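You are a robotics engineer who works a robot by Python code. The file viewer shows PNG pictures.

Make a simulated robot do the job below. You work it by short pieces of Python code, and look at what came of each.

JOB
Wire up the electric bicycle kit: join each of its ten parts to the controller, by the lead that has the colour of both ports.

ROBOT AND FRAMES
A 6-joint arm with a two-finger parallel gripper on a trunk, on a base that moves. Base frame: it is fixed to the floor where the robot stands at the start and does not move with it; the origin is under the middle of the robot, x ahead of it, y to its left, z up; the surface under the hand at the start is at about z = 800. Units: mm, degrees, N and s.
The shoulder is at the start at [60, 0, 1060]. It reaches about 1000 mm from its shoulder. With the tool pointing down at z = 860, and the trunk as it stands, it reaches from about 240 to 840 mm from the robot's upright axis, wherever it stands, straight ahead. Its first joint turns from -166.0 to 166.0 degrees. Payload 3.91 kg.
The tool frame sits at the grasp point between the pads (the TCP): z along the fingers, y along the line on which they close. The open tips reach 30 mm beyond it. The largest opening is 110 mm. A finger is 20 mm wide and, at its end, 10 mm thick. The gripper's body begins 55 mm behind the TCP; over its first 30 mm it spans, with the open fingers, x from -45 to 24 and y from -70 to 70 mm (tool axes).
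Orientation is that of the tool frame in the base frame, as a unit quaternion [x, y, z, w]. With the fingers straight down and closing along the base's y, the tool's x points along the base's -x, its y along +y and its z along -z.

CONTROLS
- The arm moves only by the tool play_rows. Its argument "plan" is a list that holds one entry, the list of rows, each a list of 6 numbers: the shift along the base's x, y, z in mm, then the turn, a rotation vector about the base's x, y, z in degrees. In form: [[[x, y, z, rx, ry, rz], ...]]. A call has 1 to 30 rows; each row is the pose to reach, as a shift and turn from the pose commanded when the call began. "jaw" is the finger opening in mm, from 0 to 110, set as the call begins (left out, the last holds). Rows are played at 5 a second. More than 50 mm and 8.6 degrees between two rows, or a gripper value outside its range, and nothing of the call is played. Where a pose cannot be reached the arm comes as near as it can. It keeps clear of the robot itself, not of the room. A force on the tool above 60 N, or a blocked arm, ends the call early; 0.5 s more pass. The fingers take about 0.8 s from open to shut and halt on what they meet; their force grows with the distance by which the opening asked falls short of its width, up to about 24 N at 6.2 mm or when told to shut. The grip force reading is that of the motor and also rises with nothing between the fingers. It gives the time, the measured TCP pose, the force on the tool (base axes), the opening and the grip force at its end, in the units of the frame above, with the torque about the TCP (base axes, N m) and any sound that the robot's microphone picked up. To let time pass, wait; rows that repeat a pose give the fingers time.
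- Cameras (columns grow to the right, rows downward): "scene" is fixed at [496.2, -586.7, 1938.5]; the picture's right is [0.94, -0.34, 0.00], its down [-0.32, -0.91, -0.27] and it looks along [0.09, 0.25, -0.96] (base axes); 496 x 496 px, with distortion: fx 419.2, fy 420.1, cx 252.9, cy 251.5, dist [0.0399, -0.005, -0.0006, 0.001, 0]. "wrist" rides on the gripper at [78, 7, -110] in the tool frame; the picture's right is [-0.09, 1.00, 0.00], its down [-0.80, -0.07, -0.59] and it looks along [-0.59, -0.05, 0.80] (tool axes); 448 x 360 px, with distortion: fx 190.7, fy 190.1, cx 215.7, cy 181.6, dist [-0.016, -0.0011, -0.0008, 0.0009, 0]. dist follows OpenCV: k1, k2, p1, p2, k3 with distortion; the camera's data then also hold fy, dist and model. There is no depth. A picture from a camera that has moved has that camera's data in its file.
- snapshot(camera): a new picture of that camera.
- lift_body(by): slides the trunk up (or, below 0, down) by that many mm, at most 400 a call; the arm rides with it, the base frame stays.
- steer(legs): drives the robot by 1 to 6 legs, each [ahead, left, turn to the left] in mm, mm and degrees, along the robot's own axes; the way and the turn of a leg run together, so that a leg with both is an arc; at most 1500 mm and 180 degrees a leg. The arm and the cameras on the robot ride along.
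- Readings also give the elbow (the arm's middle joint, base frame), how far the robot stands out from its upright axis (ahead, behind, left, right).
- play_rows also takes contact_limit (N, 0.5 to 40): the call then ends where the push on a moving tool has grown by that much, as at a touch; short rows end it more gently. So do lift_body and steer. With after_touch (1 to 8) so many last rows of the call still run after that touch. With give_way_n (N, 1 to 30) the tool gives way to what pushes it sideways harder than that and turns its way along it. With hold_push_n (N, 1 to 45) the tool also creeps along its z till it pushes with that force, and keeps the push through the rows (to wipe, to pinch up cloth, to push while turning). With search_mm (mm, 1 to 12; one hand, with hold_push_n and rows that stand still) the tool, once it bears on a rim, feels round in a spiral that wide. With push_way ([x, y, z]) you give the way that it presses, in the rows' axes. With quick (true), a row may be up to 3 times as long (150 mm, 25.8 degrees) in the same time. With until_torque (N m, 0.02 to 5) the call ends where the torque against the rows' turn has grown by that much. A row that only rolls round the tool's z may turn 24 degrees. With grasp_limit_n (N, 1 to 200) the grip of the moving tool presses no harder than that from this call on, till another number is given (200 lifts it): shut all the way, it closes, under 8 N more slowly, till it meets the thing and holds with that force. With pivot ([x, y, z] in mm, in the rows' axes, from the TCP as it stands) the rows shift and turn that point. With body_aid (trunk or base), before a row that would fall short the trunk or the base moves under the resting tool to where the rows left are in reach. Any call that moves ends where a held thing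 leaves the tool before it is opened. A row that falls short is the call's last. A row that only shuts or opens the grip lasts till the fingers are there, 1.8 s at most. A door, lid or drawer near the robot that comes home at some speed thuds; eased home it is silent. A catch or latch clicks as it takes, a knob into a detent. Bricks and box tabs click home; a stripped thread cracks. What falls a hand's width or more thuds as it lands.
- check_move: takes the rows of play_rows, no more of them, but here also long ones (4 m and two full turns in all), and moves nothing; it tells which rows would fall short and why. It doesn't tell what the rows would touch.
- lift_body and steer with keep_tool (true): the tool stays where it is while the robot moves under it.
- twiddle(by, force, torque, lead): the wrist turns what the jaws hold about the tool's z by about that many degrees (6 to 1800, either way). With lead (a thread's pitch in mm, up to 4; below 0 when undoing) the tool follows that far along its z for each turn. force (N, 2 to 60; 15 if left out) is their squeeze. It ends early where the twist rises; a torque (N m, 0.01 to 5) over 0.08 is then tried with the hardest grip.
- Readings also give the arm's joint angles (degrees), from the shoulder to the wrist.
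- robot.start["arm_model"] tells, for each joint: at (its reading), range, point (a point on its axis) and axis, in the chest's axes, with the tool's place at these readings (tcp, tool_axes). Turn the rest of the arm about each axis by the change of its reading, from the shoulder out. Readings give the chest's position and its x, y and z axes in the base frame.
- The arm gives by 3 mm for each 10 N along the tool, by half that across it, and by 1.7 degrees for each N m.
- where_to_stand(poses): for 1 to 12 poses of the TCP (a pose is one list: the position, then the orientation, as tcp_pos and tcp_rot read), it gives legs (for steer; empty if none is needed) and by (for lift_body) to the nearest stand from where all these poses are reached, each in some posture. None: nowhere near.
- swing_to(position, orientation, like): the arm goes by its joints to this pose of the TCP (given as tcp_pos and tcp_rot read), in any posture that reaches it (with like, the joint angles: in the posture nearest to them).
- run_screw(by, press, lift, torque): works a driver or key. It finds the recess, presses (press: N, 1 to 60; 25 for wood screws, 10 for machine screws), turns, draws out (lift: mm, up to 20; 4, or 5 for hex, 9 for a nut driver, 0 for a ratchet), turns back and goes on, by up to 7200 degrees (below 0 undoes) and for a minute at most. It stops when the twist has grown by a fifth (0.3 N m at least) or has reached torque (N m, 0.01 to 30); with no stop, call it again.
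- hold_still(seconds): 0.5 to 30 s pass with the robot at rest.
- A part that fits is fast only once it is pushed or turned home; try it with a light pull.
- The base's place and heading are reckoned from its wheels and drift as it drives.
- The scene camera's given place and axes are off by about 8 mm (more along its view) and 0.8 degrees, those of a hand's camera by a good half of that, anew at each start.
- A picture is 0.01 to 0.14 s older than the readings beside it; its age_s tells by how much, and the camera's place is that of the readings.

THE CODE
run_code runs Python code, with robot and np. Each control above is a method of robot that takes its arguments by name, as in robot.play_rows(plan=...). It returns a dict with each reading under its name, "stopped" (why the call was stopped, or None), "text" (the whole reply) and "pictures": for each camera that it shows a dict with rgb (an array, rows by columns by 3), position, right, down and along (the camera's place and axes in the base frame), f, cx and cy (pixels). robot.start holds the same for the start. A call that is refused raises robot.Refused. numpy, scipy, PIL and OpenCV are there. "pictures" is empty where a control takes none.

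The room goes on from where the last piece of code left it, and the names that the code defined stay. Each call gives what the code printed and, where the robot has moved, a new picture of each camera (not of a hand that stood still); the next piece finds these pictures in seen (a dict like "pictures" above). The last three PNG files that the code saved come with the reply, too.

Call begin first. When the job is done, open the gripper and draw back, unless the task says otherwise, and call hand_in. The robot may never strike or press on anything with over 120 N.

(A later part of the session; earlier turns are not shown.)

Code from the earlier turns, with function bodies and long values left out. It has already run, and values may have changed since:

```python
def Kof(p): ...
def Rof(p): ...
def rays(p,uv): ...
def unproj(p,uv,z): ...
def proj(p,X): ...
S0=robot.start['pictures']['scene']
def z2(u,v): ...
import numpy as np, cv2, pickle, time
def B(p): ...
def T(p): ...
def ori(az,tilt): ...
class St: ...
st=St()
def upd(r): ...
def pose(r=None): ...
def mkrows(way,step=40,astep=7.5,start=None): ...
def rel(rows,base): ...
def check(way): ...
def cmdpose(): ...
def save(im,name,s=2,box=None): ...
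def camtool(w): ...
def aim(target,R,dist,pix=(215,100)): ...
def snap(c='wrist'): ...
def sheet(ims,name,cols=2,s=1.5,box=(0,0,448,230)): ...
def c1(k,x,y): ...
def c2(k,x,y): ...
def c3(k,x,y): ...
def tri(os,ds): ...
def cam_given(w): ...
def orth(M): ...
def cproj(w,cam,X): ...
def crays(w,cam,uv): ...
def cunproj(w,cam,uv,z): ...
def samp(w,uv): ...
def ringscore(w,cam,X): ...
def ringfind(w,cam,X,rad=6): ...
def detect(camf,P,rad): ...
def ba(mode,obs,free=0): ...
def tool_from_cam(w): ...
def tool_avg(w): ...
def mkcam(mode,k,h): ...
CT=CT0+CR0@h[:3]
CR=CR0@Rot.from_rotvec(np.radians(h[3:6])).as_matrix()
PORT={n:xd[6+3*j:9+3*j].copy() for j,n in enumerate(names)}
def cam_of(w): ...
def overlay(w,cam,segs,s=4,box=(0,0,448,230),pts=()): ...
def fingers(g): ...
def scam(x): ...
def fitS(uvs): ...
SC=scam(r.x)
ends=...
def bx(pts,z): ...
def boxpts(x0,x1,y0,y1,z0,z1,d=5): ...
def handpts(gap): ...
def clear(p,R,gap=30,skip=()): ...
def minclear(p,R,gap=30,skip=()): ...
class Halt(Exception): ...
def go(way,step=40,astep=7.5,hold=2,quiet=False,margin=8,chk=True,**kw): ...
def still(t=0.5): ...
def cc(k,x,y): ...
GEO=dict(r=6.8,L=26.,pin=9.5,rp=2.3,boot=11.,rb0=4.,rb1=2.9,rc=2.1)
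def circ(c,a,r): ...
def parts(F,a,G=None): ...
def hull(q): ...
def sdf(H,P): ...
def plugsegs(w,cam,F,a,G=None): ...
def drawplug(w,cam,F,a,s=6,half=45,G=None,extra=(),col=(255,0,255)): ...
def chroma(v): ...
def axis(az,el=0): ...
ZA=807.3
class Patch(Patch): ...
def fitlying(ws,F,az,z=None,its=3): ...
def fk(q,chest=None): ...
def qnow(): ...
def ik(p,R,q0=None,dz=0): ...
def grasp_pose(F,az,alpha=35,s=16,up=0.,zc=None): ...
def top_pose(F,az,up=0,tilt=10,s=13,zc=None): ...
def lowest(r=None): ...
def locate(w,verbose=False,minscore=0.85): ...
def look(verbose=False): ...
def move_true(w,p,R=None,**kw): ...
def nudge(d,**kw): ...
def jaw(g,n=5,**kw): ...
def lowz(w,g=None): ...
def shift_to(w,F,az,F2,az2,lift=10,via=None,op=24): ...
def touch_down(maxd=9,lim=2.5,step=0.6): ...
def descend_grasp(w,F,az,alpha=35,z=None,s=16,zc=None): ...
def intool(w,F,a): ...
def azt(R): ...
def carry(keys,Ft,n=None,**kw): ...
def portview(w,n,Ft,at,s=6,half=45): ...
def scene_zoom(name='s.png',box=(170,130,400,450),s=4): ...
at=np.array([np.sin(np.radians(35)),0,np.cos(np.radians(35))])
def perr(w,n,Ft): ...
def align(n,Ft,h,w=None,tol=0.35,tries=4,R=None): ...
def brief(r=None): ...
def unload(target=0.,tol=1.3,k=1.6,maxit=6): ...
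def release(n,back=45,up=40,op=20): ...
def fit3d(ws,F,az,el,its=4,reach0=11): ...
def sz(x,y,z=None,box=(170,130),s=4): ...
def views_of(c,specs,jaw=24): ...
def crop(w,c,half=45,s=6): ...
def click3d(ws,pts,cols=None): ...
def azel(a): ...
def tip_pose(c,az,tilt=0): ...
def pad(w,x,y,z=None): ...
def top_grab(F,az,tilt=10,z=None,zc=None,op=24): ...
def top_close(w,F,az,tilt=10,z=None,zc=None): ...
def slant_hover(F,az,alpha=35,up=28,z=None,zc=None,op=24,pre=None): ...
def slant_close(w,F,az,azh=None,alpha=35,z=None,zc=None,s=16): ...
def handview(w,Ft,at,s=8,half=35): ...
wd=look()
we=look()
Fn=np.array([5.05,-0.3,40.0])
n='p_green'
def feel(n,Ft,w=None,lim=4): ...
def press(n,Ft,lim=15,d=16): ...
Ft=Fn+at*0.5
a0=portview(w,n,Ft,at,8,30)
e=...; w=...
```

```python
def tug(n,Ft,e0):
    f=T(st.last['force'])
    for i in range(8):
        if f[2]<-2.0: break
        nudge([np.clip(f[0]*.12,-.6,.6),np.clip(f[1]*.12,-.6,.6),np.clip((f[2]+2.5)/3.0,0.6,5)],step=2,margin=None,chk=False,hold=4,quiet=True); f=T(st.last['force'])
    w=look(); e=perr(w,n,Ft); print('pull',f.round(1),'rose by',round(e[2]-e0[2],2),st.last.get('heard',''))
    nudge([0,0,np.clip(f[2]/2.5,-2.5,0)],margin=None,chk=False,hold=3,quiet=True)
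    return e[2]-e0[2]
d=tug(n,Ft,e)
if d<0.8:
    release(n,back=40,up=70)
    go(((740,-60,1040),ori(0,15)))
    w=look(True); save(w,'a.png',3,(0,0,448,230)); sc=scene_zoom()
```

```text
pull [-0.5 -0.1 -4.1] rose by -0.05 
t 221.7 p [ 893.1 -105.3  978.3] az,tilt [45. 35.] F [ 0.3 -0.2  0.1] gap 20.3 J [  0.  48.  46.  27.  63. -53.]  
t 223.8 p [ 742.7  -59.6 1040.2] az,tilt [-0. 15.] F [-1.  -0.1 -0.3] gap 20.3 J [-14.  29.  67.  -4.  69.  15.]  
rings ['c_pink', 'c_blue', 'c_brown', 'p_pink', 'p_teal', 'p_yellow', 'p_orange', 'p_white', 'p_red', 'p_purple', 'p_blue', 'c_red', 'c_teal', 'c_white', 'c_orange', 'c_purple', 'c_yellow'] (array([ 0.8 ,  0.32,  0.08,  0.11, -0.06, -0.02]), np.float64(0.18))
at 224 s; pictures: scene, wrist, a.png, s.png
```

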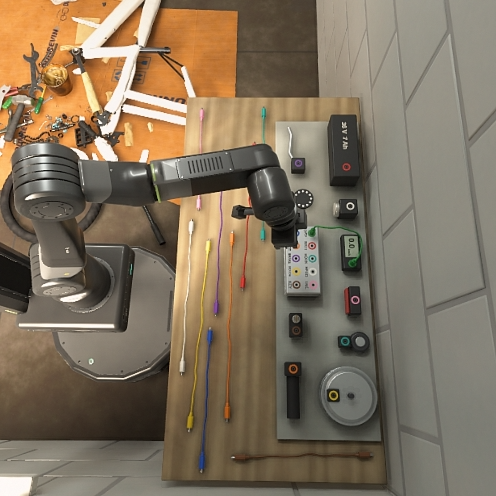

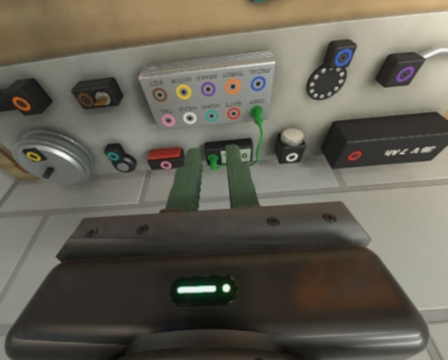

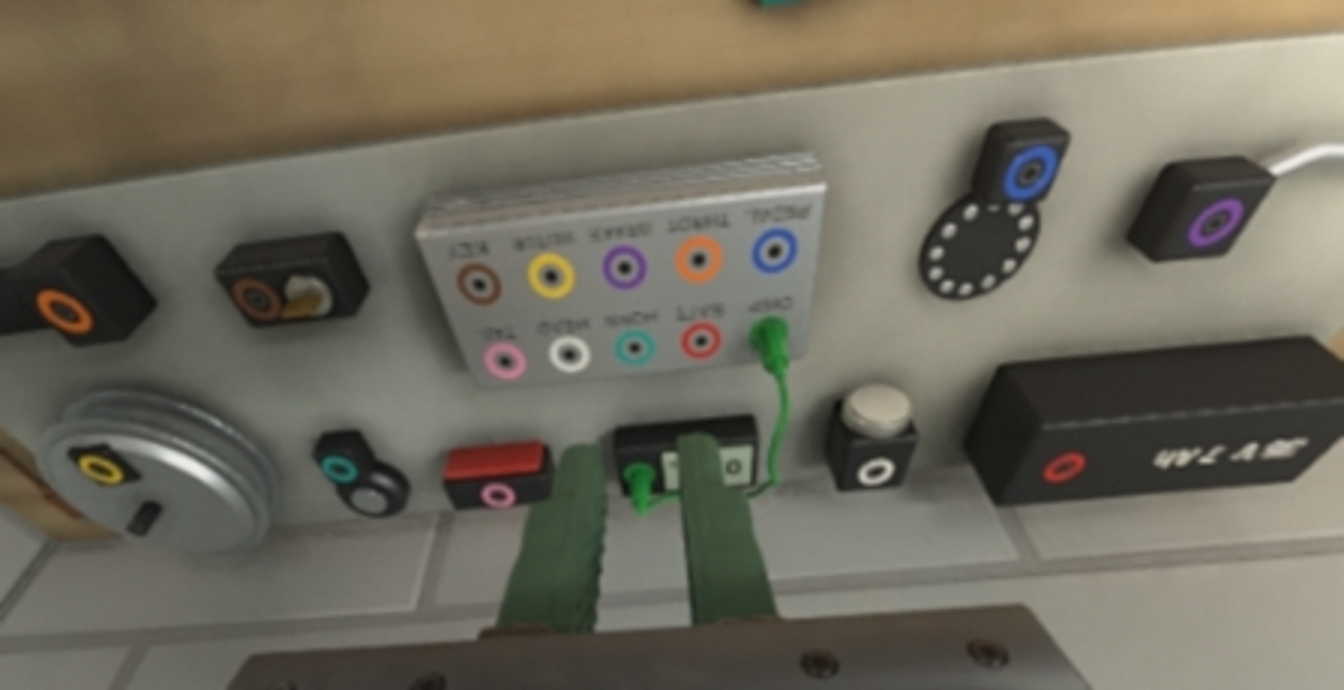

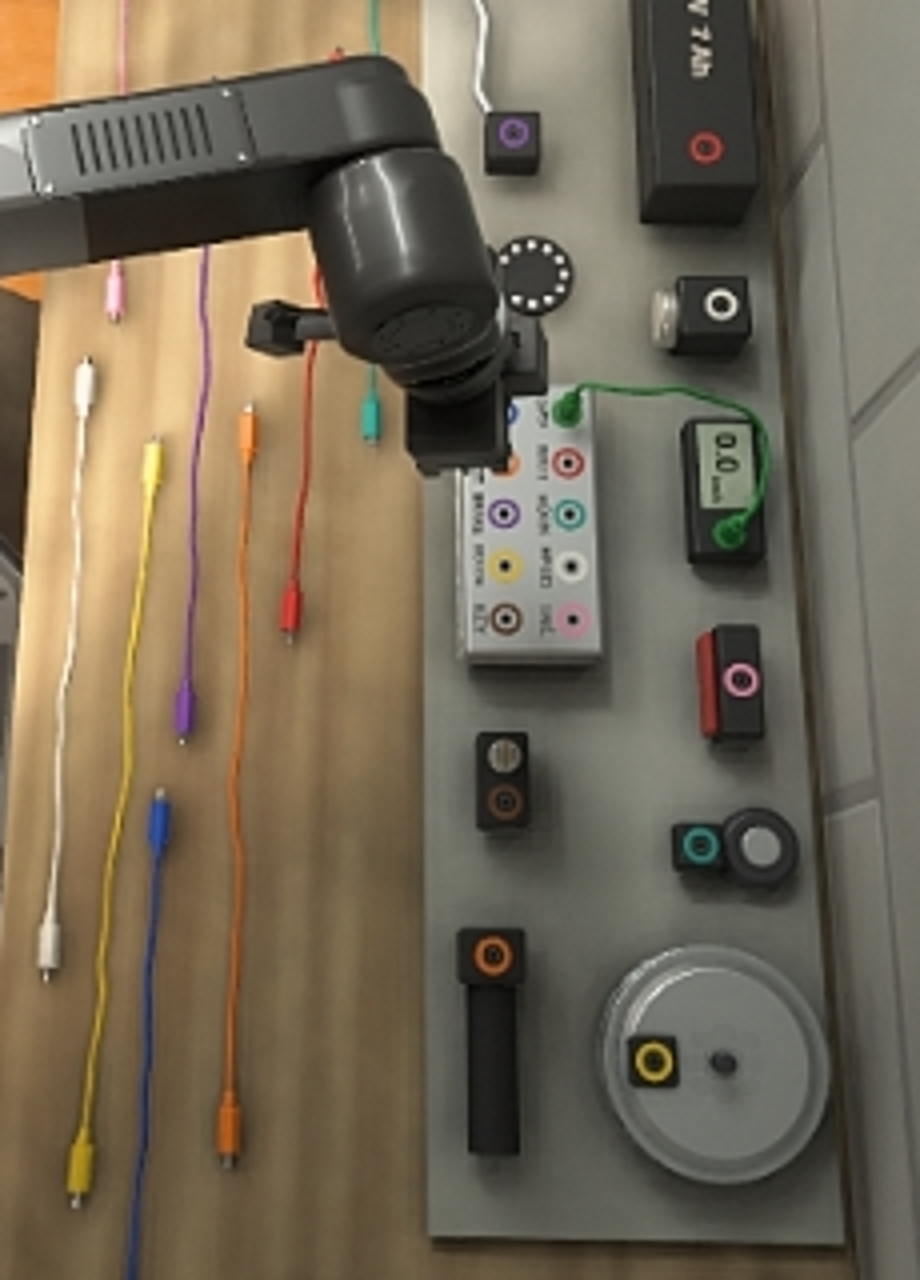

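```python
def endguess(c,k):
    X=cunproj(S0,SC,[z2(*q) for q in ends[c]],ZA); a=X[k]-X[1-k]; a/=np.linalg.norm(a); return X[k]-a*9,azel(a)[0]
F,az=endguess('pink',0); p,R=grasp_pose(F,az,35,up=40); print(F,az,ik(p,R,np.array([-40,50,80,50,70,20.]))[0].round())
w,F,az=slant_hover(F,az,pre=[((600,150,1020),ori(-45,-10)),((510,340,950),ori(-88,-45))])
```

```text
[486.98 420.26 807.3 ] 91.20385182375823 [-48.  40.  85.  77.  35.  77.]
hover [485.68 420.82 807.3 ] 91.9 0.051 0 {'fing': [('table', 0.8), ('board', 202.9), ('lever', 233.9)], 'body': [('table', 22.6), ('board', 162.4), ('lever', 192.3)]}
t 228.8 p [485.5 384.7 854.2] az,tilt [-89. -55.] F [-0.1 -0.6  0.1] gap 24.3 J [-48.  41.  86.  80.  34.  74.]
at 229 s; pictures: scene, wrist, a.png
```

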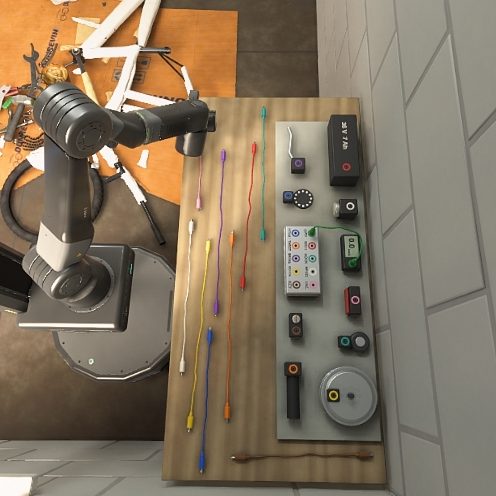

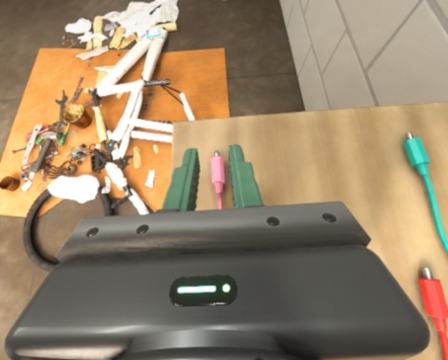

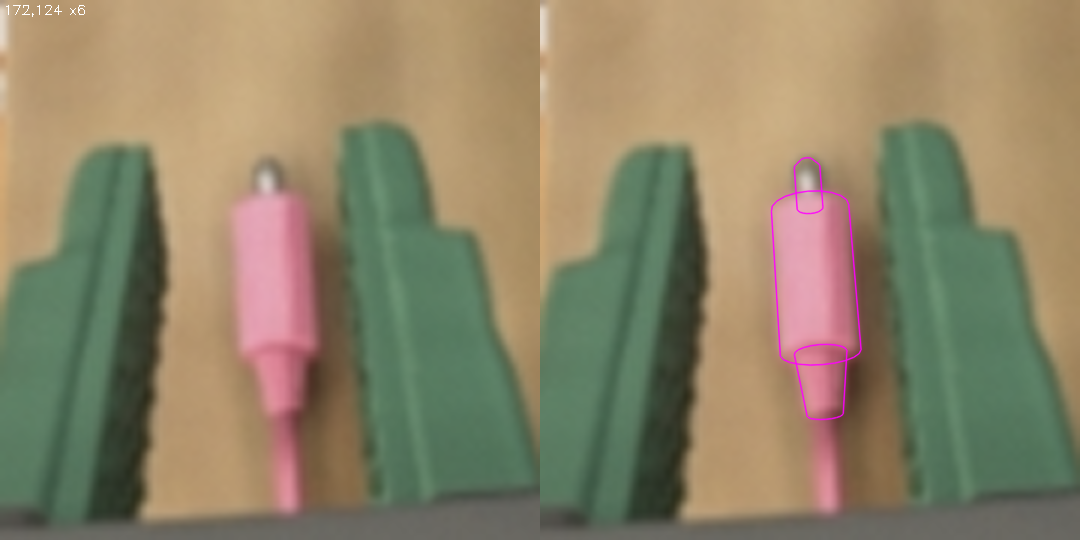

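```python
def seat(w,F,Fn_=None,at_=None):
    """slide the nominal in-hand pose along its axis to where picture w shows the front face"""
    Fn_=Fn if Fn_ is None else Fn_; at_=at if at_ is None else at_
    q=cproj(w,w['cam'],F)[0]; ss=np.linspace(-8,8,161)
    qq=cproj(w,(CT,CR),Fn_+ss[:,None]*at_); s=ss[np.abs(qq[:,1]-q[1]).argmin()]
    return Fn_+s*at_,s
def grip_plain(w0,F):
    Ft,s=seat(w0,F); jaw(0,7,grasp_limit_n=200); w1=look(); print('seat',round(s,2)); brief()
    return Ft,w1
w0,F,az=slant_close(w,F,az)
Ft,w1=grip_plain(w0,F)
nudge([0,0,25],step=10,margin=None); w2=look()
sheet([handview(x,Ft,at,6,35) for x in (w0,w1,w2)],'a.png',1,1,None)
```

```text
{'fing': [('table', 0.8), ('board', 202.9), ('lever', 233.9)], 'body': [('table', 22.6), ('board', 162.4), ('lever', 192.3)]}
pre [485.71 420.7  807.3 ] 91.6 0.048 corr [-1.2 -0.1 -4.1] 0
hit True low 800.4 F [486.16 419.82 807.3 ] 91.2 0 in tool (array([ 4.24,  0.35, 38.22]), array([0.58, 0.01, 0.82]))
seat -1.7
t 236.4 p [486.5 386.1 825.9] az,tilt [-88. -55.] F [-0.3  0.1 -0.7] gap 11.4 J [-48.  44.  86.  83.  35.  69.]  
t 237.5 p [485.8 386.2 850.6] az,tilt [-88. -55.] F [-0.6 -0.2 -0.1] gap 11.4 J [-48.  41.  85.  79.  35.  75.]
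at 238 s; pictures: scene, wrist, a.png
```

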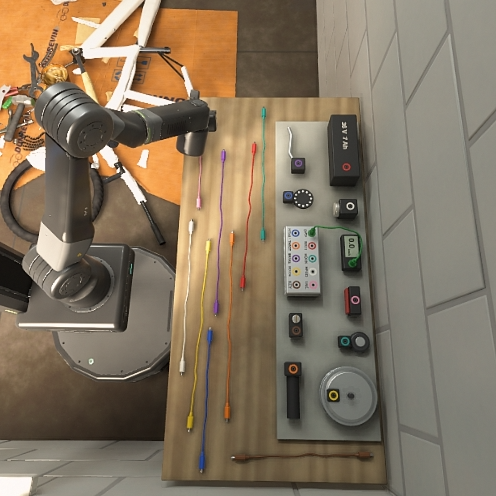

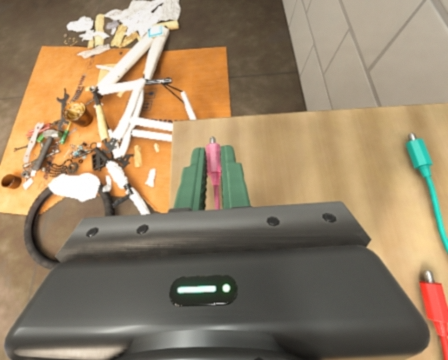

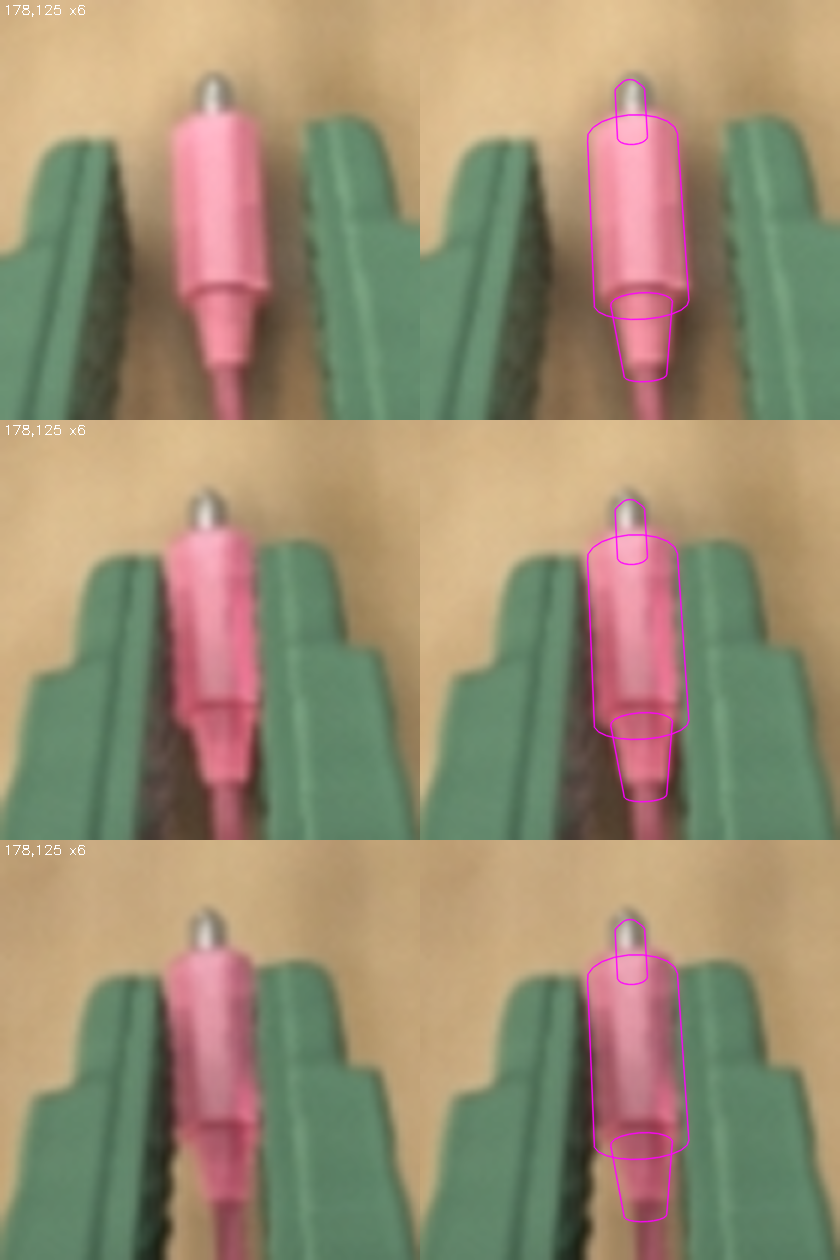

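```python
GEO.update(L=25.3,boot=9.8,pin=9.6,r=6.4)
Ft=Fn-0.8*at+[0,-0.35,0]; n='c_pink'
carry([((488,385,930),None,None),((492,290,1050),None,-50),((500,180,1140),-90,-45),((615,-175,1140),-90,-45)],Ft,step=22)
still(1.5); sc=scene_zoom(box=(150,130,380,450))
```

```text
t 246.4 p [ 616.5 -204.8 1165.9] az,tilt [-90. -45.] F [-0.3 -0.4  0.4] gap 11.4 J [ 22.  24.  55.  46. 114.  83.]
at 248 s; pictures: scene, wrist, s.png
```

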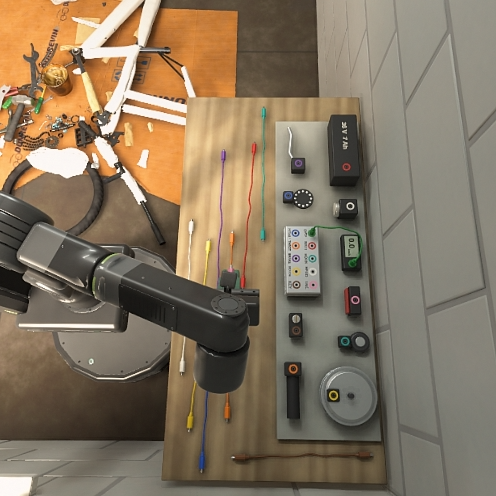

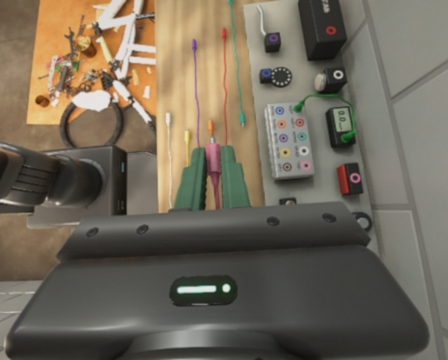

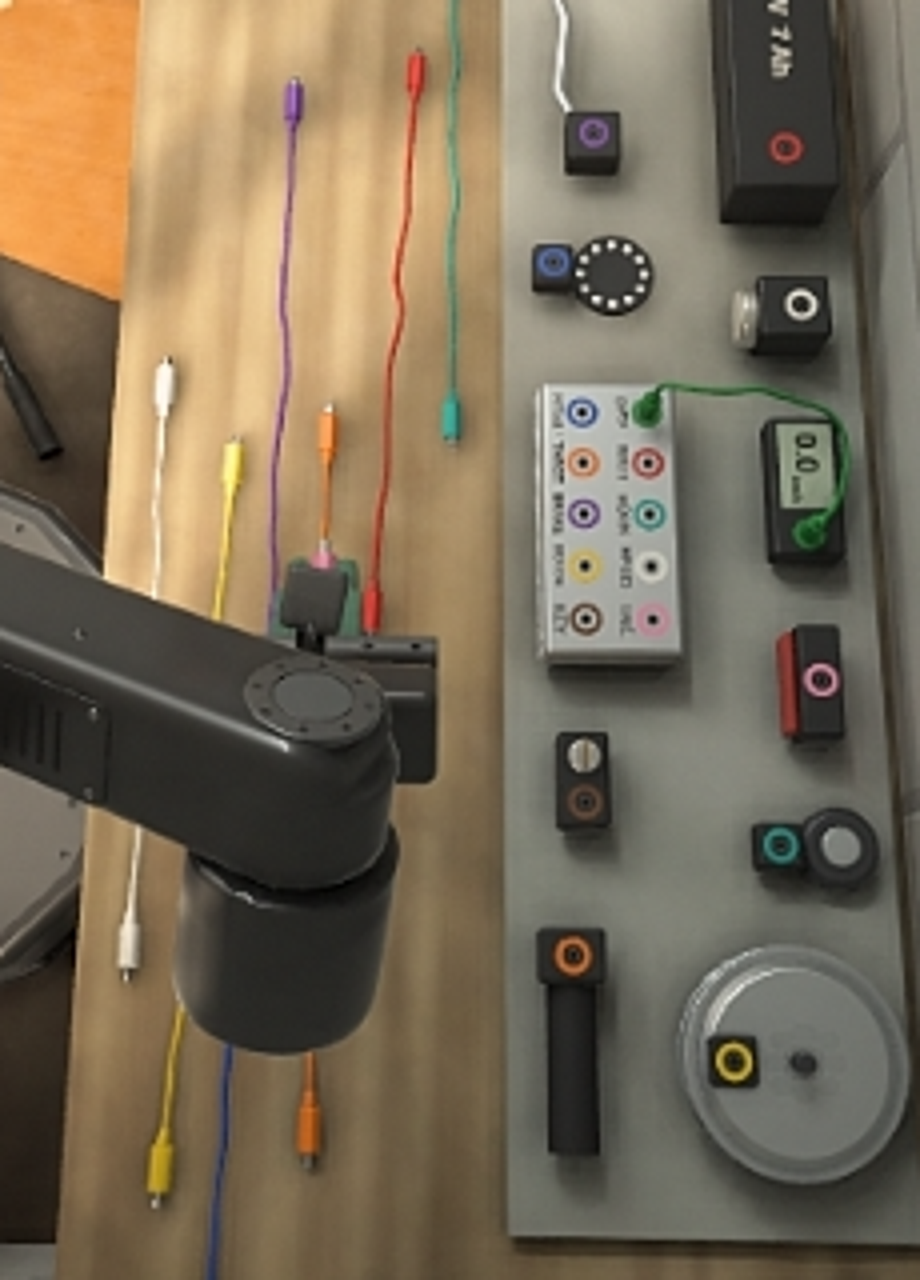

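```python
carry([((622,-172,1070),-90,-45),((650,-165,1020),-90,-40),((710,-150,965),-85,-10),((770,-140,925),-60,22),(PORT[n]+[0,0,45],-40,35),(PORT[n]+[0,0,22],-40,35)],Ft,step=15)
w=look(True); print(perr(w,n,Ft))
save(portview(w,n,Ft,at),'a.png',1); scene_zoom();
```

```text
t 257.0 p [ 802.7 -127.   909.4] az,tilt [-40.  35.] F [-0.6  0.2 -0.8] gap 11.4 J [-13.  41.  82. -43.  42.  82.]  
rings ['c_pink', 'c_brown', 'c_red', 'c_teal', 'c_white', 'c_purple', 'c_yellow'] (array([-0.25, -0.44, -0.37, -0.16,  0.  ,  0.01]), np.float64(0.08))
[ 0.42 -0.83 21.52]
at 257 s; pictures: scene, wrist, a.png, s.png
```

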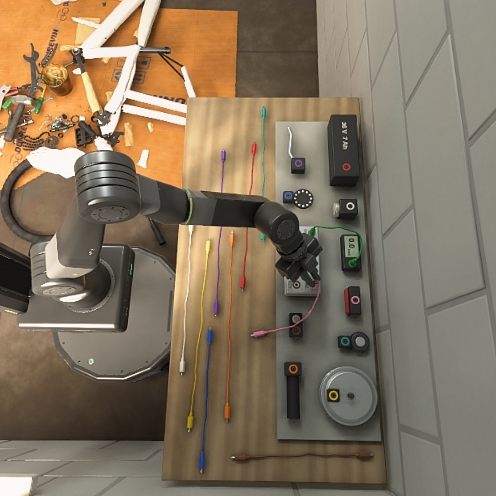

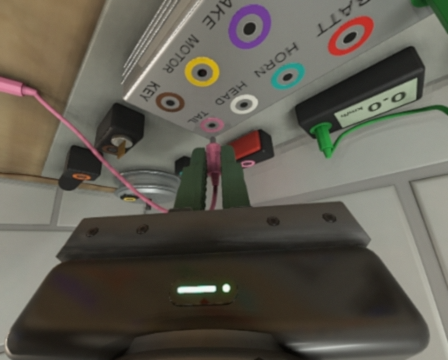

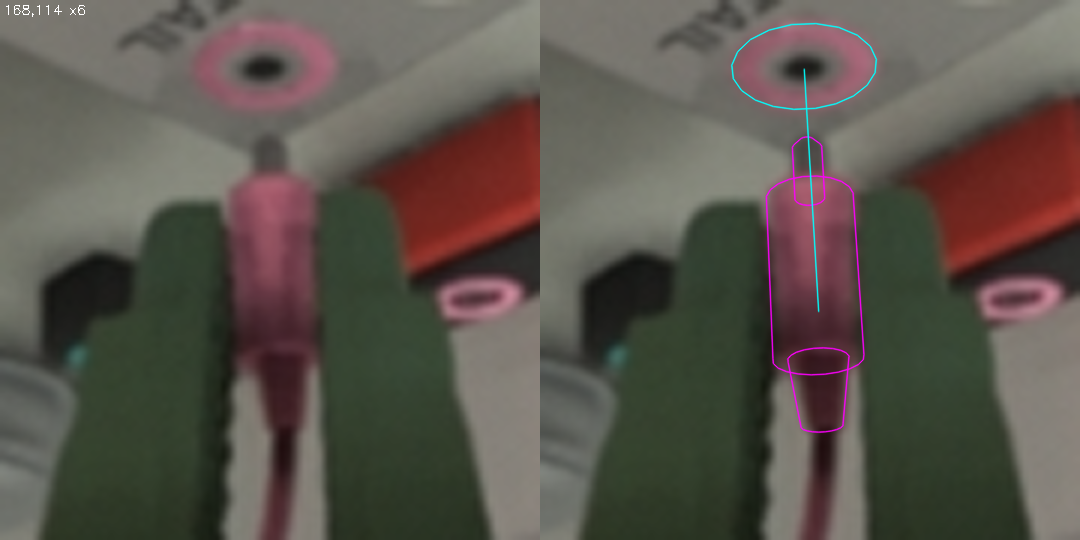

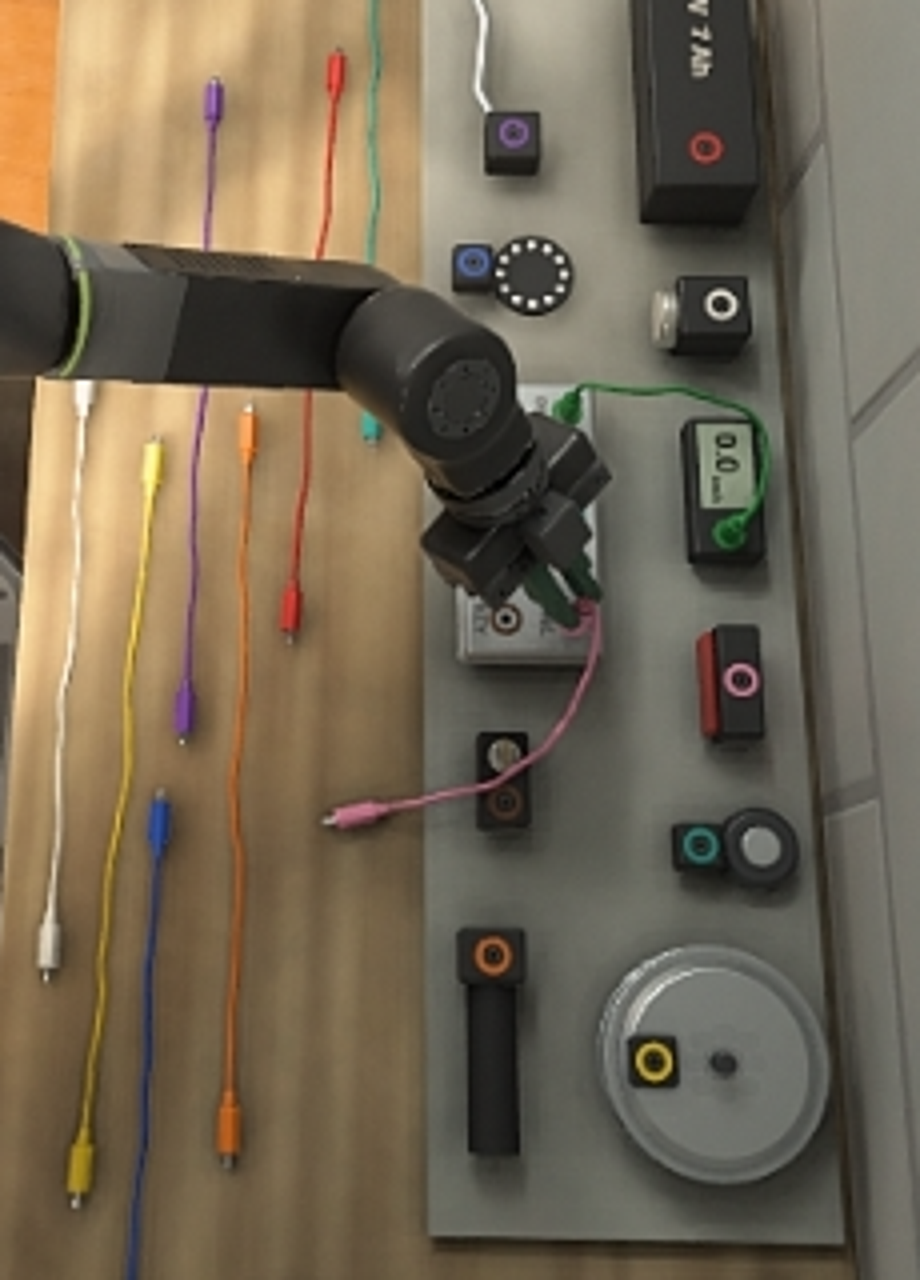

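```python
def insert(n,Ft,w=None,back=40,up=50,op=20):
    w,e=feel(n,Ft,w); ims=[portview(w,n,Ft,at,8,30)]; ok=False
    if e[2]<7.8:
        w,e=press(n,Ft); ims.append(portview(w,n,Ft,at,8,30))
        if e[2]<1.2:
            ok=tug(n,Ft,e)<0.8
    sheet(ims,'a.png',1,1,None)
    if ok: release(n,back,up,op)
    print(n,'OK' if ok else 'NOT DONE'); return ok
Ft=Fn-0.4*at+[0,-0.1,0]
ok=insert(n,Ft,w)
sc=scene_zoom()
```

```text
aligned [-0.08  0.18 11.78] 7 rings
t 262.0 p [ 800.6 -126.7  893.9] az,tilt [-40.  35.] F [0.1 0.5 0.5] gap 11.4 J [-13.  42.  84. -45.  40.  84.] STOP 
felt [-0.12 -0.15  6.91] 7
t 265.9 p [ 800.8 -126.2  887.7] az,tilt [-40.  35.] F [-3.1 -1.1  1.7] gap 11.4 J [-13.  43.  84. -46.  40.  85.] STOP snap
pressed [-0.25 -0.04 -0.12] 6 snap
pull [-0.2  2.5 -7.8] rose by 0.1 
t 274.0 p [ 781.6 -111.8  971.6] az,tilt [-40.  35.] F [-0.2 -0.8 -0.6] gap 20.3 J [-15.  35.  81. -38.  49.  77.]  
c_pink OK
at 274 s; pictures: scene, wrist, a.png, s.png
```

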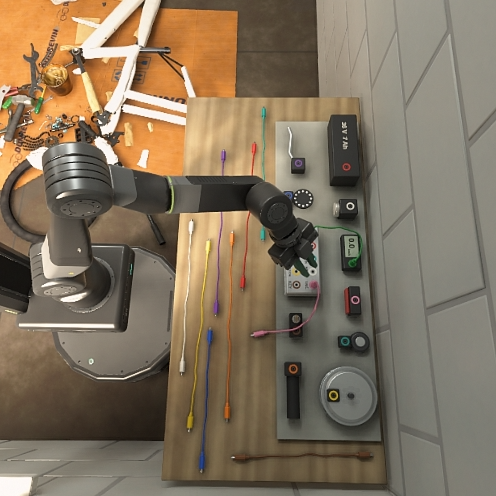

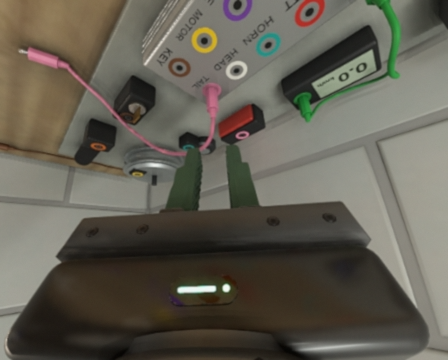

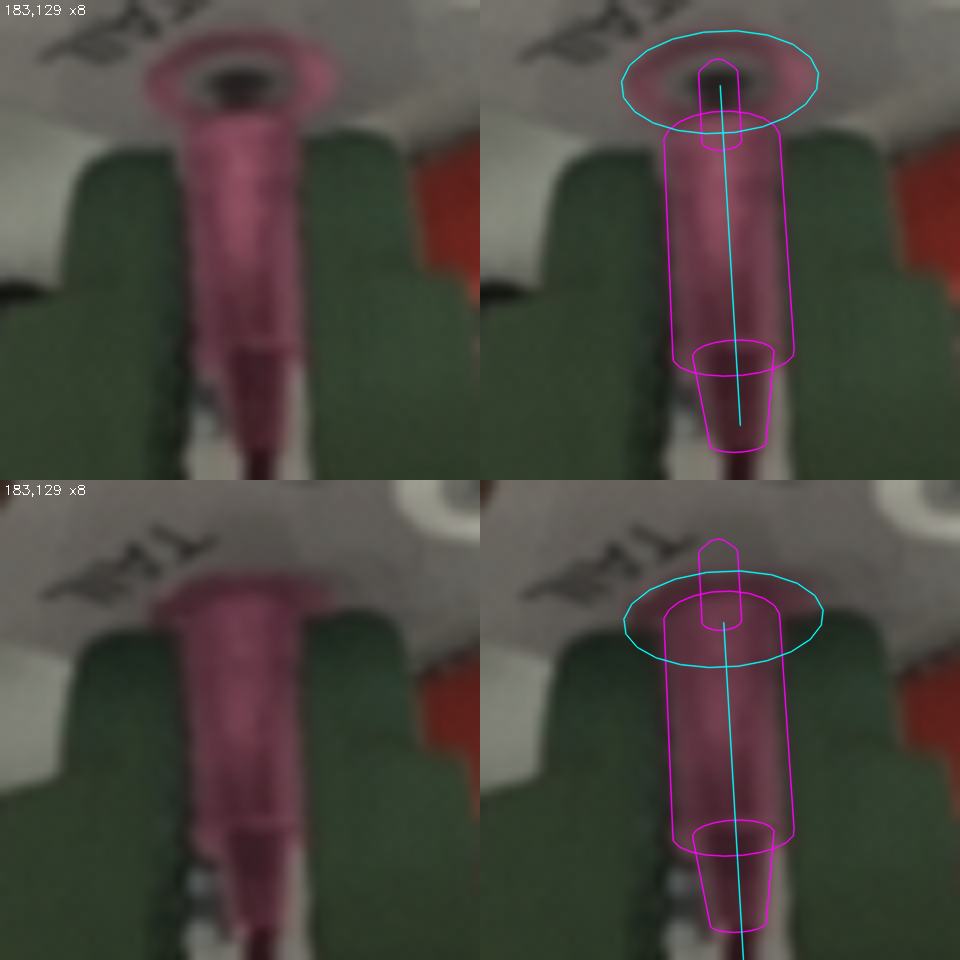

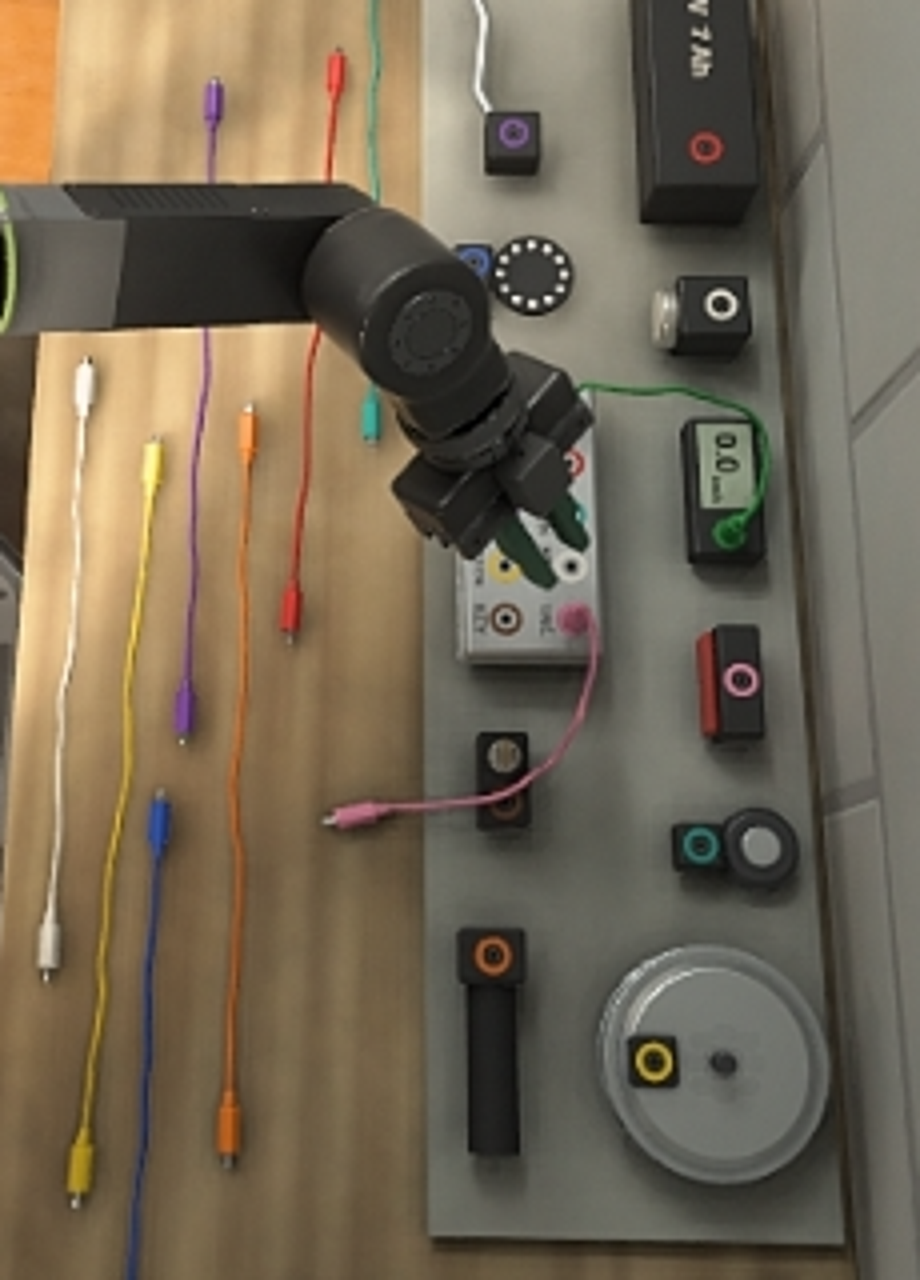

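```python
def tug(n,Ft,e0):
    f=T(st.last['force']); 
    if f[2]>5: f=unload(2.0,tol=2.5,k=2.2,maxit=3)
    p,R=pose(); r=go((p+[0,0,5],R),step=0.4,hold=0,margin=None,chk=False,contact_limit=float(max(f[2],0)+3),quiet=True)
    w=look(); e=perr(w,n,Ft); print('pull stop',r['stopped'] is not None,'F',T(r['force']).round(1),'rose by',round(e[2]-e0[2],2),r.get('heard',''))
    if r['force'][2]<-2: nudge([0,0,-0.8],margin=None,chk=False,hold=3,quiet=True)
    return e[2]-e0[2]
A,Bk=sz(333,819),sz(378,808); F=A; az=azel(A-Bk)[0]; print(F,az)
go(((690,-190,990),ori(-10,15)),quiet=True)
w,F,az=top_grab(F,az)
save(drawplug(w,w['cam'],F,axis(az)),'a.png',1)
F2=np.array([643,-192,ZA]); print(clear(*grasp_pose(F2,102,35),24))
```

```text
[ 658.86 -266.11  807.3 ] -165.56016715262777
top [ 660.72 -266.5   807.3 ] -166.1 0.129 {'fing': [('table', 1.0), ('board', 29.2), ('keyb', 55.7)], 'body': [('thr', 33.9), ('key', 38.1), ('keyb', 40.1)]}
{'fing': [('table', 0.8), ('board', 39.3), ('keyb', 62.7)], 'body': [('board', 14.7), ('keyb', 19.1), ('table', 22.6)]}
at 277 s; pictures: scene, wrist, a.png
```

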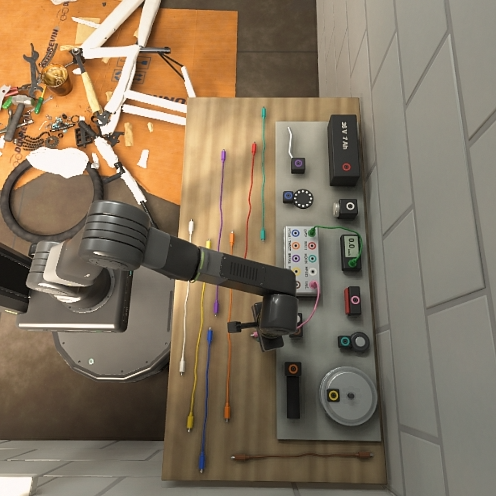

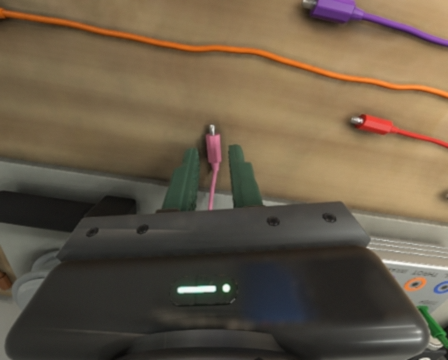

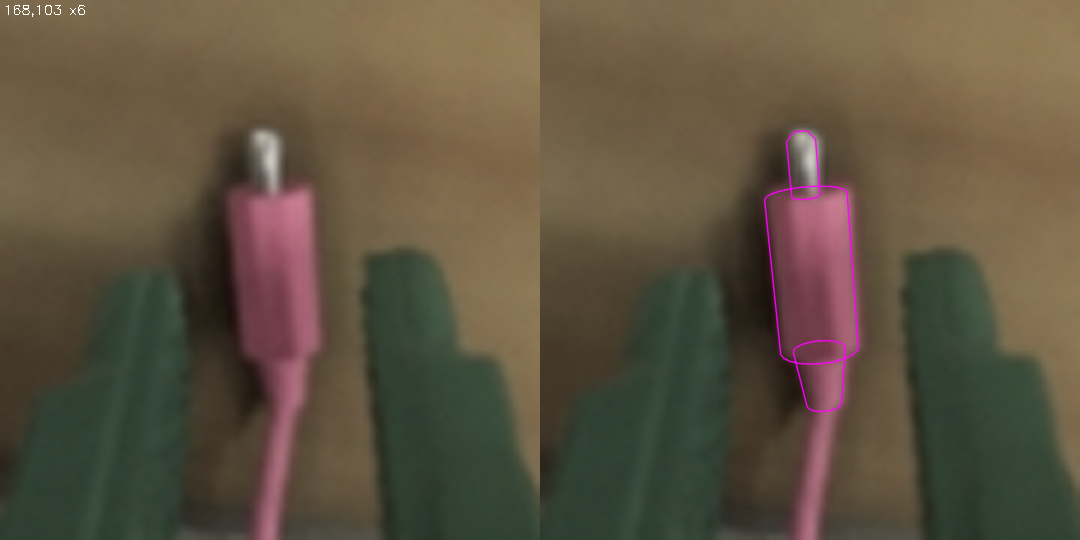

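```python
w,F,az=top_close(w,F,az)
F2=np.array([645,-200,ZA])
shift_to(w,F,az%360,F2,97,lift=25)
w,F,az=slant_hover(F2,97)
sc=scene_zoom()
```

```text
hit True 800.8 [ 661.64 -266.11  807.3 ] -167.2 (array([12.66, -0.25, 27.49]), array([0.98, 0.01, 0.17]))
t 284.2 p [ 677.7 -263.1  832.7] az,tilt [ 14. -10.] F [0.2 0.3 0.5] gap 11.5 J [  7.  45.  76.  -4.  68. -19.]  
hover [ 643.45 -206.08  807.3 ] 107.0 0.173 5 {'fing': [('table', 0.8), ('board', 35.7), ('keyb', 56.1)], 'body': [('board', 11.4), ('thr', 12.8), ('keyb', 13.4)]}
t 295.0 p [ 648.1 -232.6  854. ] az,tilt [-83. -55.] F [0.6 0.3 0.7] gap 24.3 J [24. 51. 69. 45. 95. 48.]
at 295 s; pictures: scene, wrist, a.png, s.png
```

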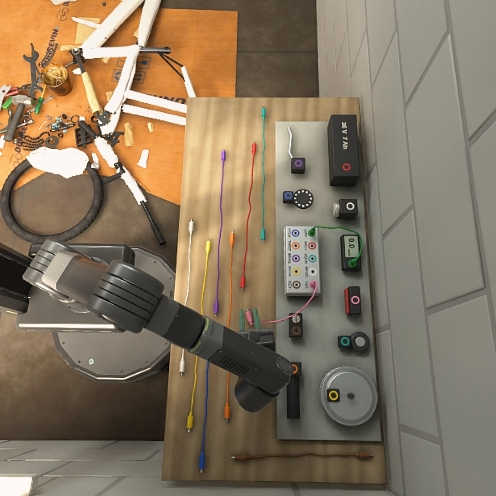

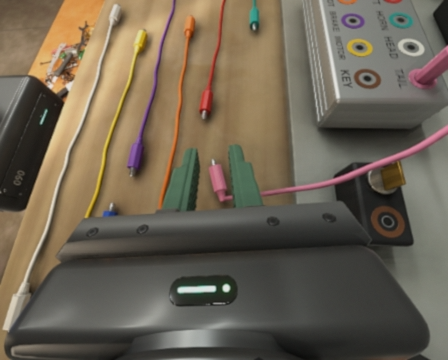

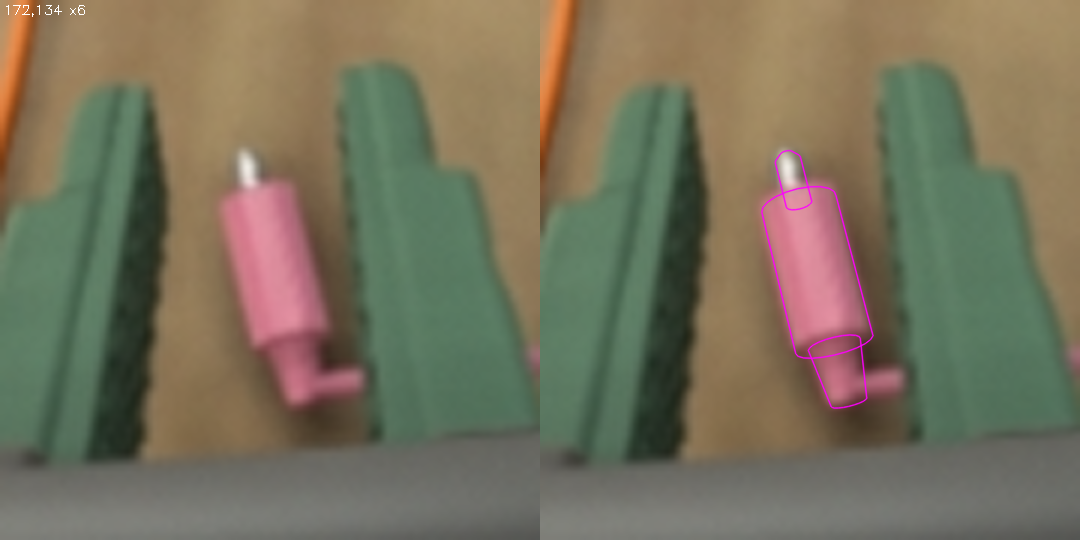

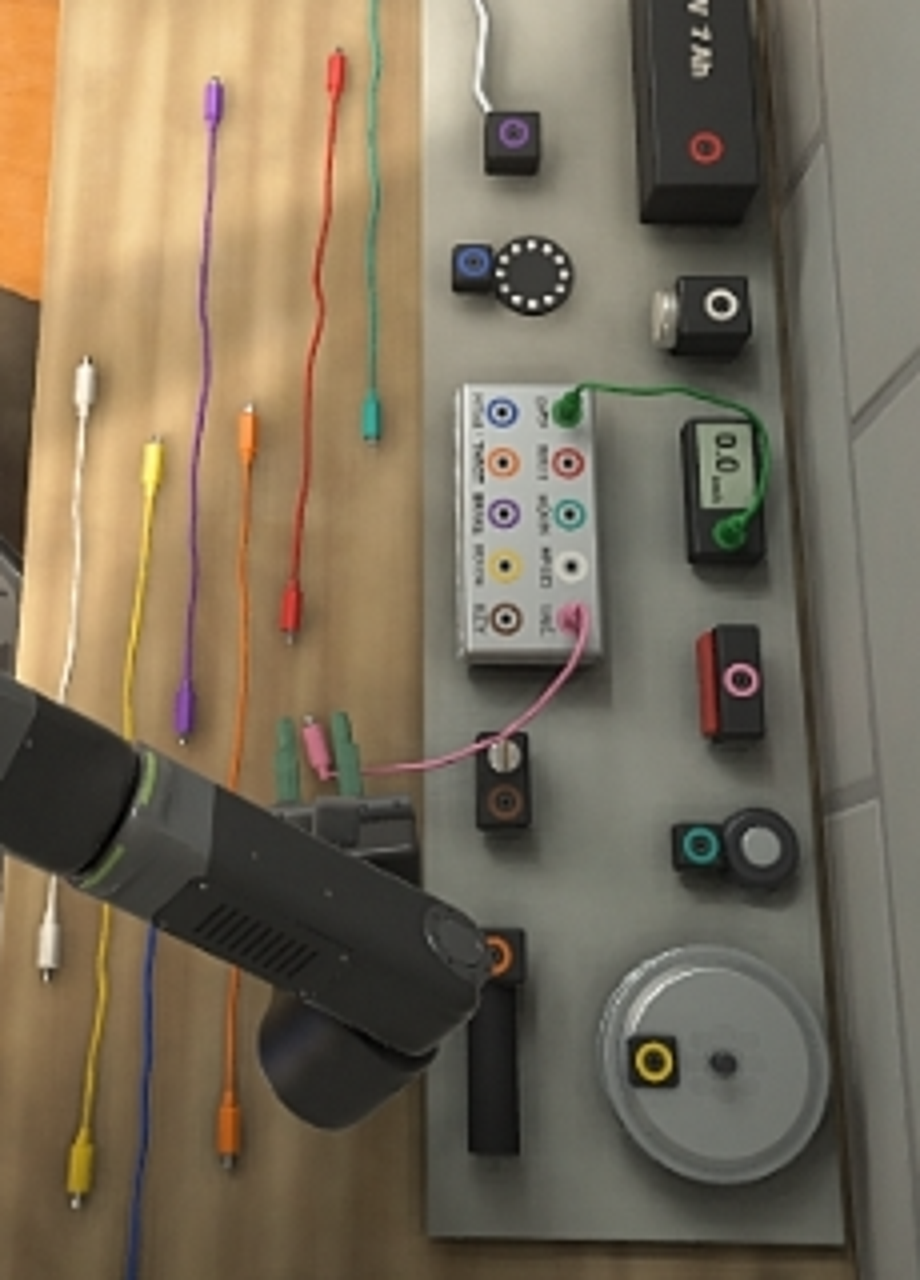

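```python
def slant_press(w,F,az,azh=None,alpha=35,z=None,zc=None,s=16):
    def gp(F,az,up):
        a=az if azh is None else azh
        return grasp_pose(F-axis(az)*18+axis(a)*18,a,alpha,s,up=up,zc=zc)
    print(clear(*gp(F,az,0),24))
    move_true(w,*gp(F,az,16),margin=2,step=15,quiet=True)
    w=look(); F,az,e=fitlying(w,F,az,z)
    move_true(w,*gp(F,az,8),margin=2,step=8,quiet=True)
    w=look(); F,az,e=fitlying(w,F,az,z); p,R=gp(F,az,2.3)
    print('pre',F,round(az,1),round(e,3),'corr',(p-w['tp'][0]).round(1),len(w['used']))
    move_true(w,p,R,margin=None,quiet=True,step=3)
    w0=look(); F,az,e=fitlying(w0,F,az,z); print('low',lowz(w0).round(2),'F',F,round(az,1),len(w0['used']),'in tool',intool(w0,F,axis(az)),'force',st.last['force'])
    return w0,F,az
def grip_press():
    jaw(0,8,grasp_limit_n=3); g=st.last['finger_gap']
    hit=touch_down(14,10,0.7); w=look(); print('light gap',g,'hit',hit,lowz(w).round(1))
    jaw(0,5,grasp_limit_n=200); w1=look(); brief()
    nudge([0,0,25],step=8,margin=None,quiet=True); return w1,look()
w0,F,az=slant_press(w,F,az,102)
w1,w2=grip_press()
sheet([handview(x,Fn,at,6,35) for x in (w0,w1,w2)],'a.png',1,1,None)
```

```text
{'fing': [('table', 0.8), ('board', 37.4), ('keyb', 61.2)], 'body': [('board', 13.6), ('keyb', 20.0), ('thr', 20.3)]}
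pre [ 643.41 -206.28  807.3 ] 107.5 0.181 corr [ 0.6 -1.1 -6. ] 2
low 803.25 F [ 643.48 -205.95  807.3 ] 106.9 2 in tool (array([ 2.85, -2.81, 41.13]), array([ 0.58, -0.09,  0.81])) force [0.0, -1.3, 0.4]
light gap 11.9 hit True 800.7
t 304.3 p [ 653.8 -241.2  826.3] az,tilt [-78. -55.] F [1.2 0.9 3.4] gap 11.4 J [24. 55. 65. 42. 97. 45.]
at 306 s; pictures: scene, wrist, a.png
```

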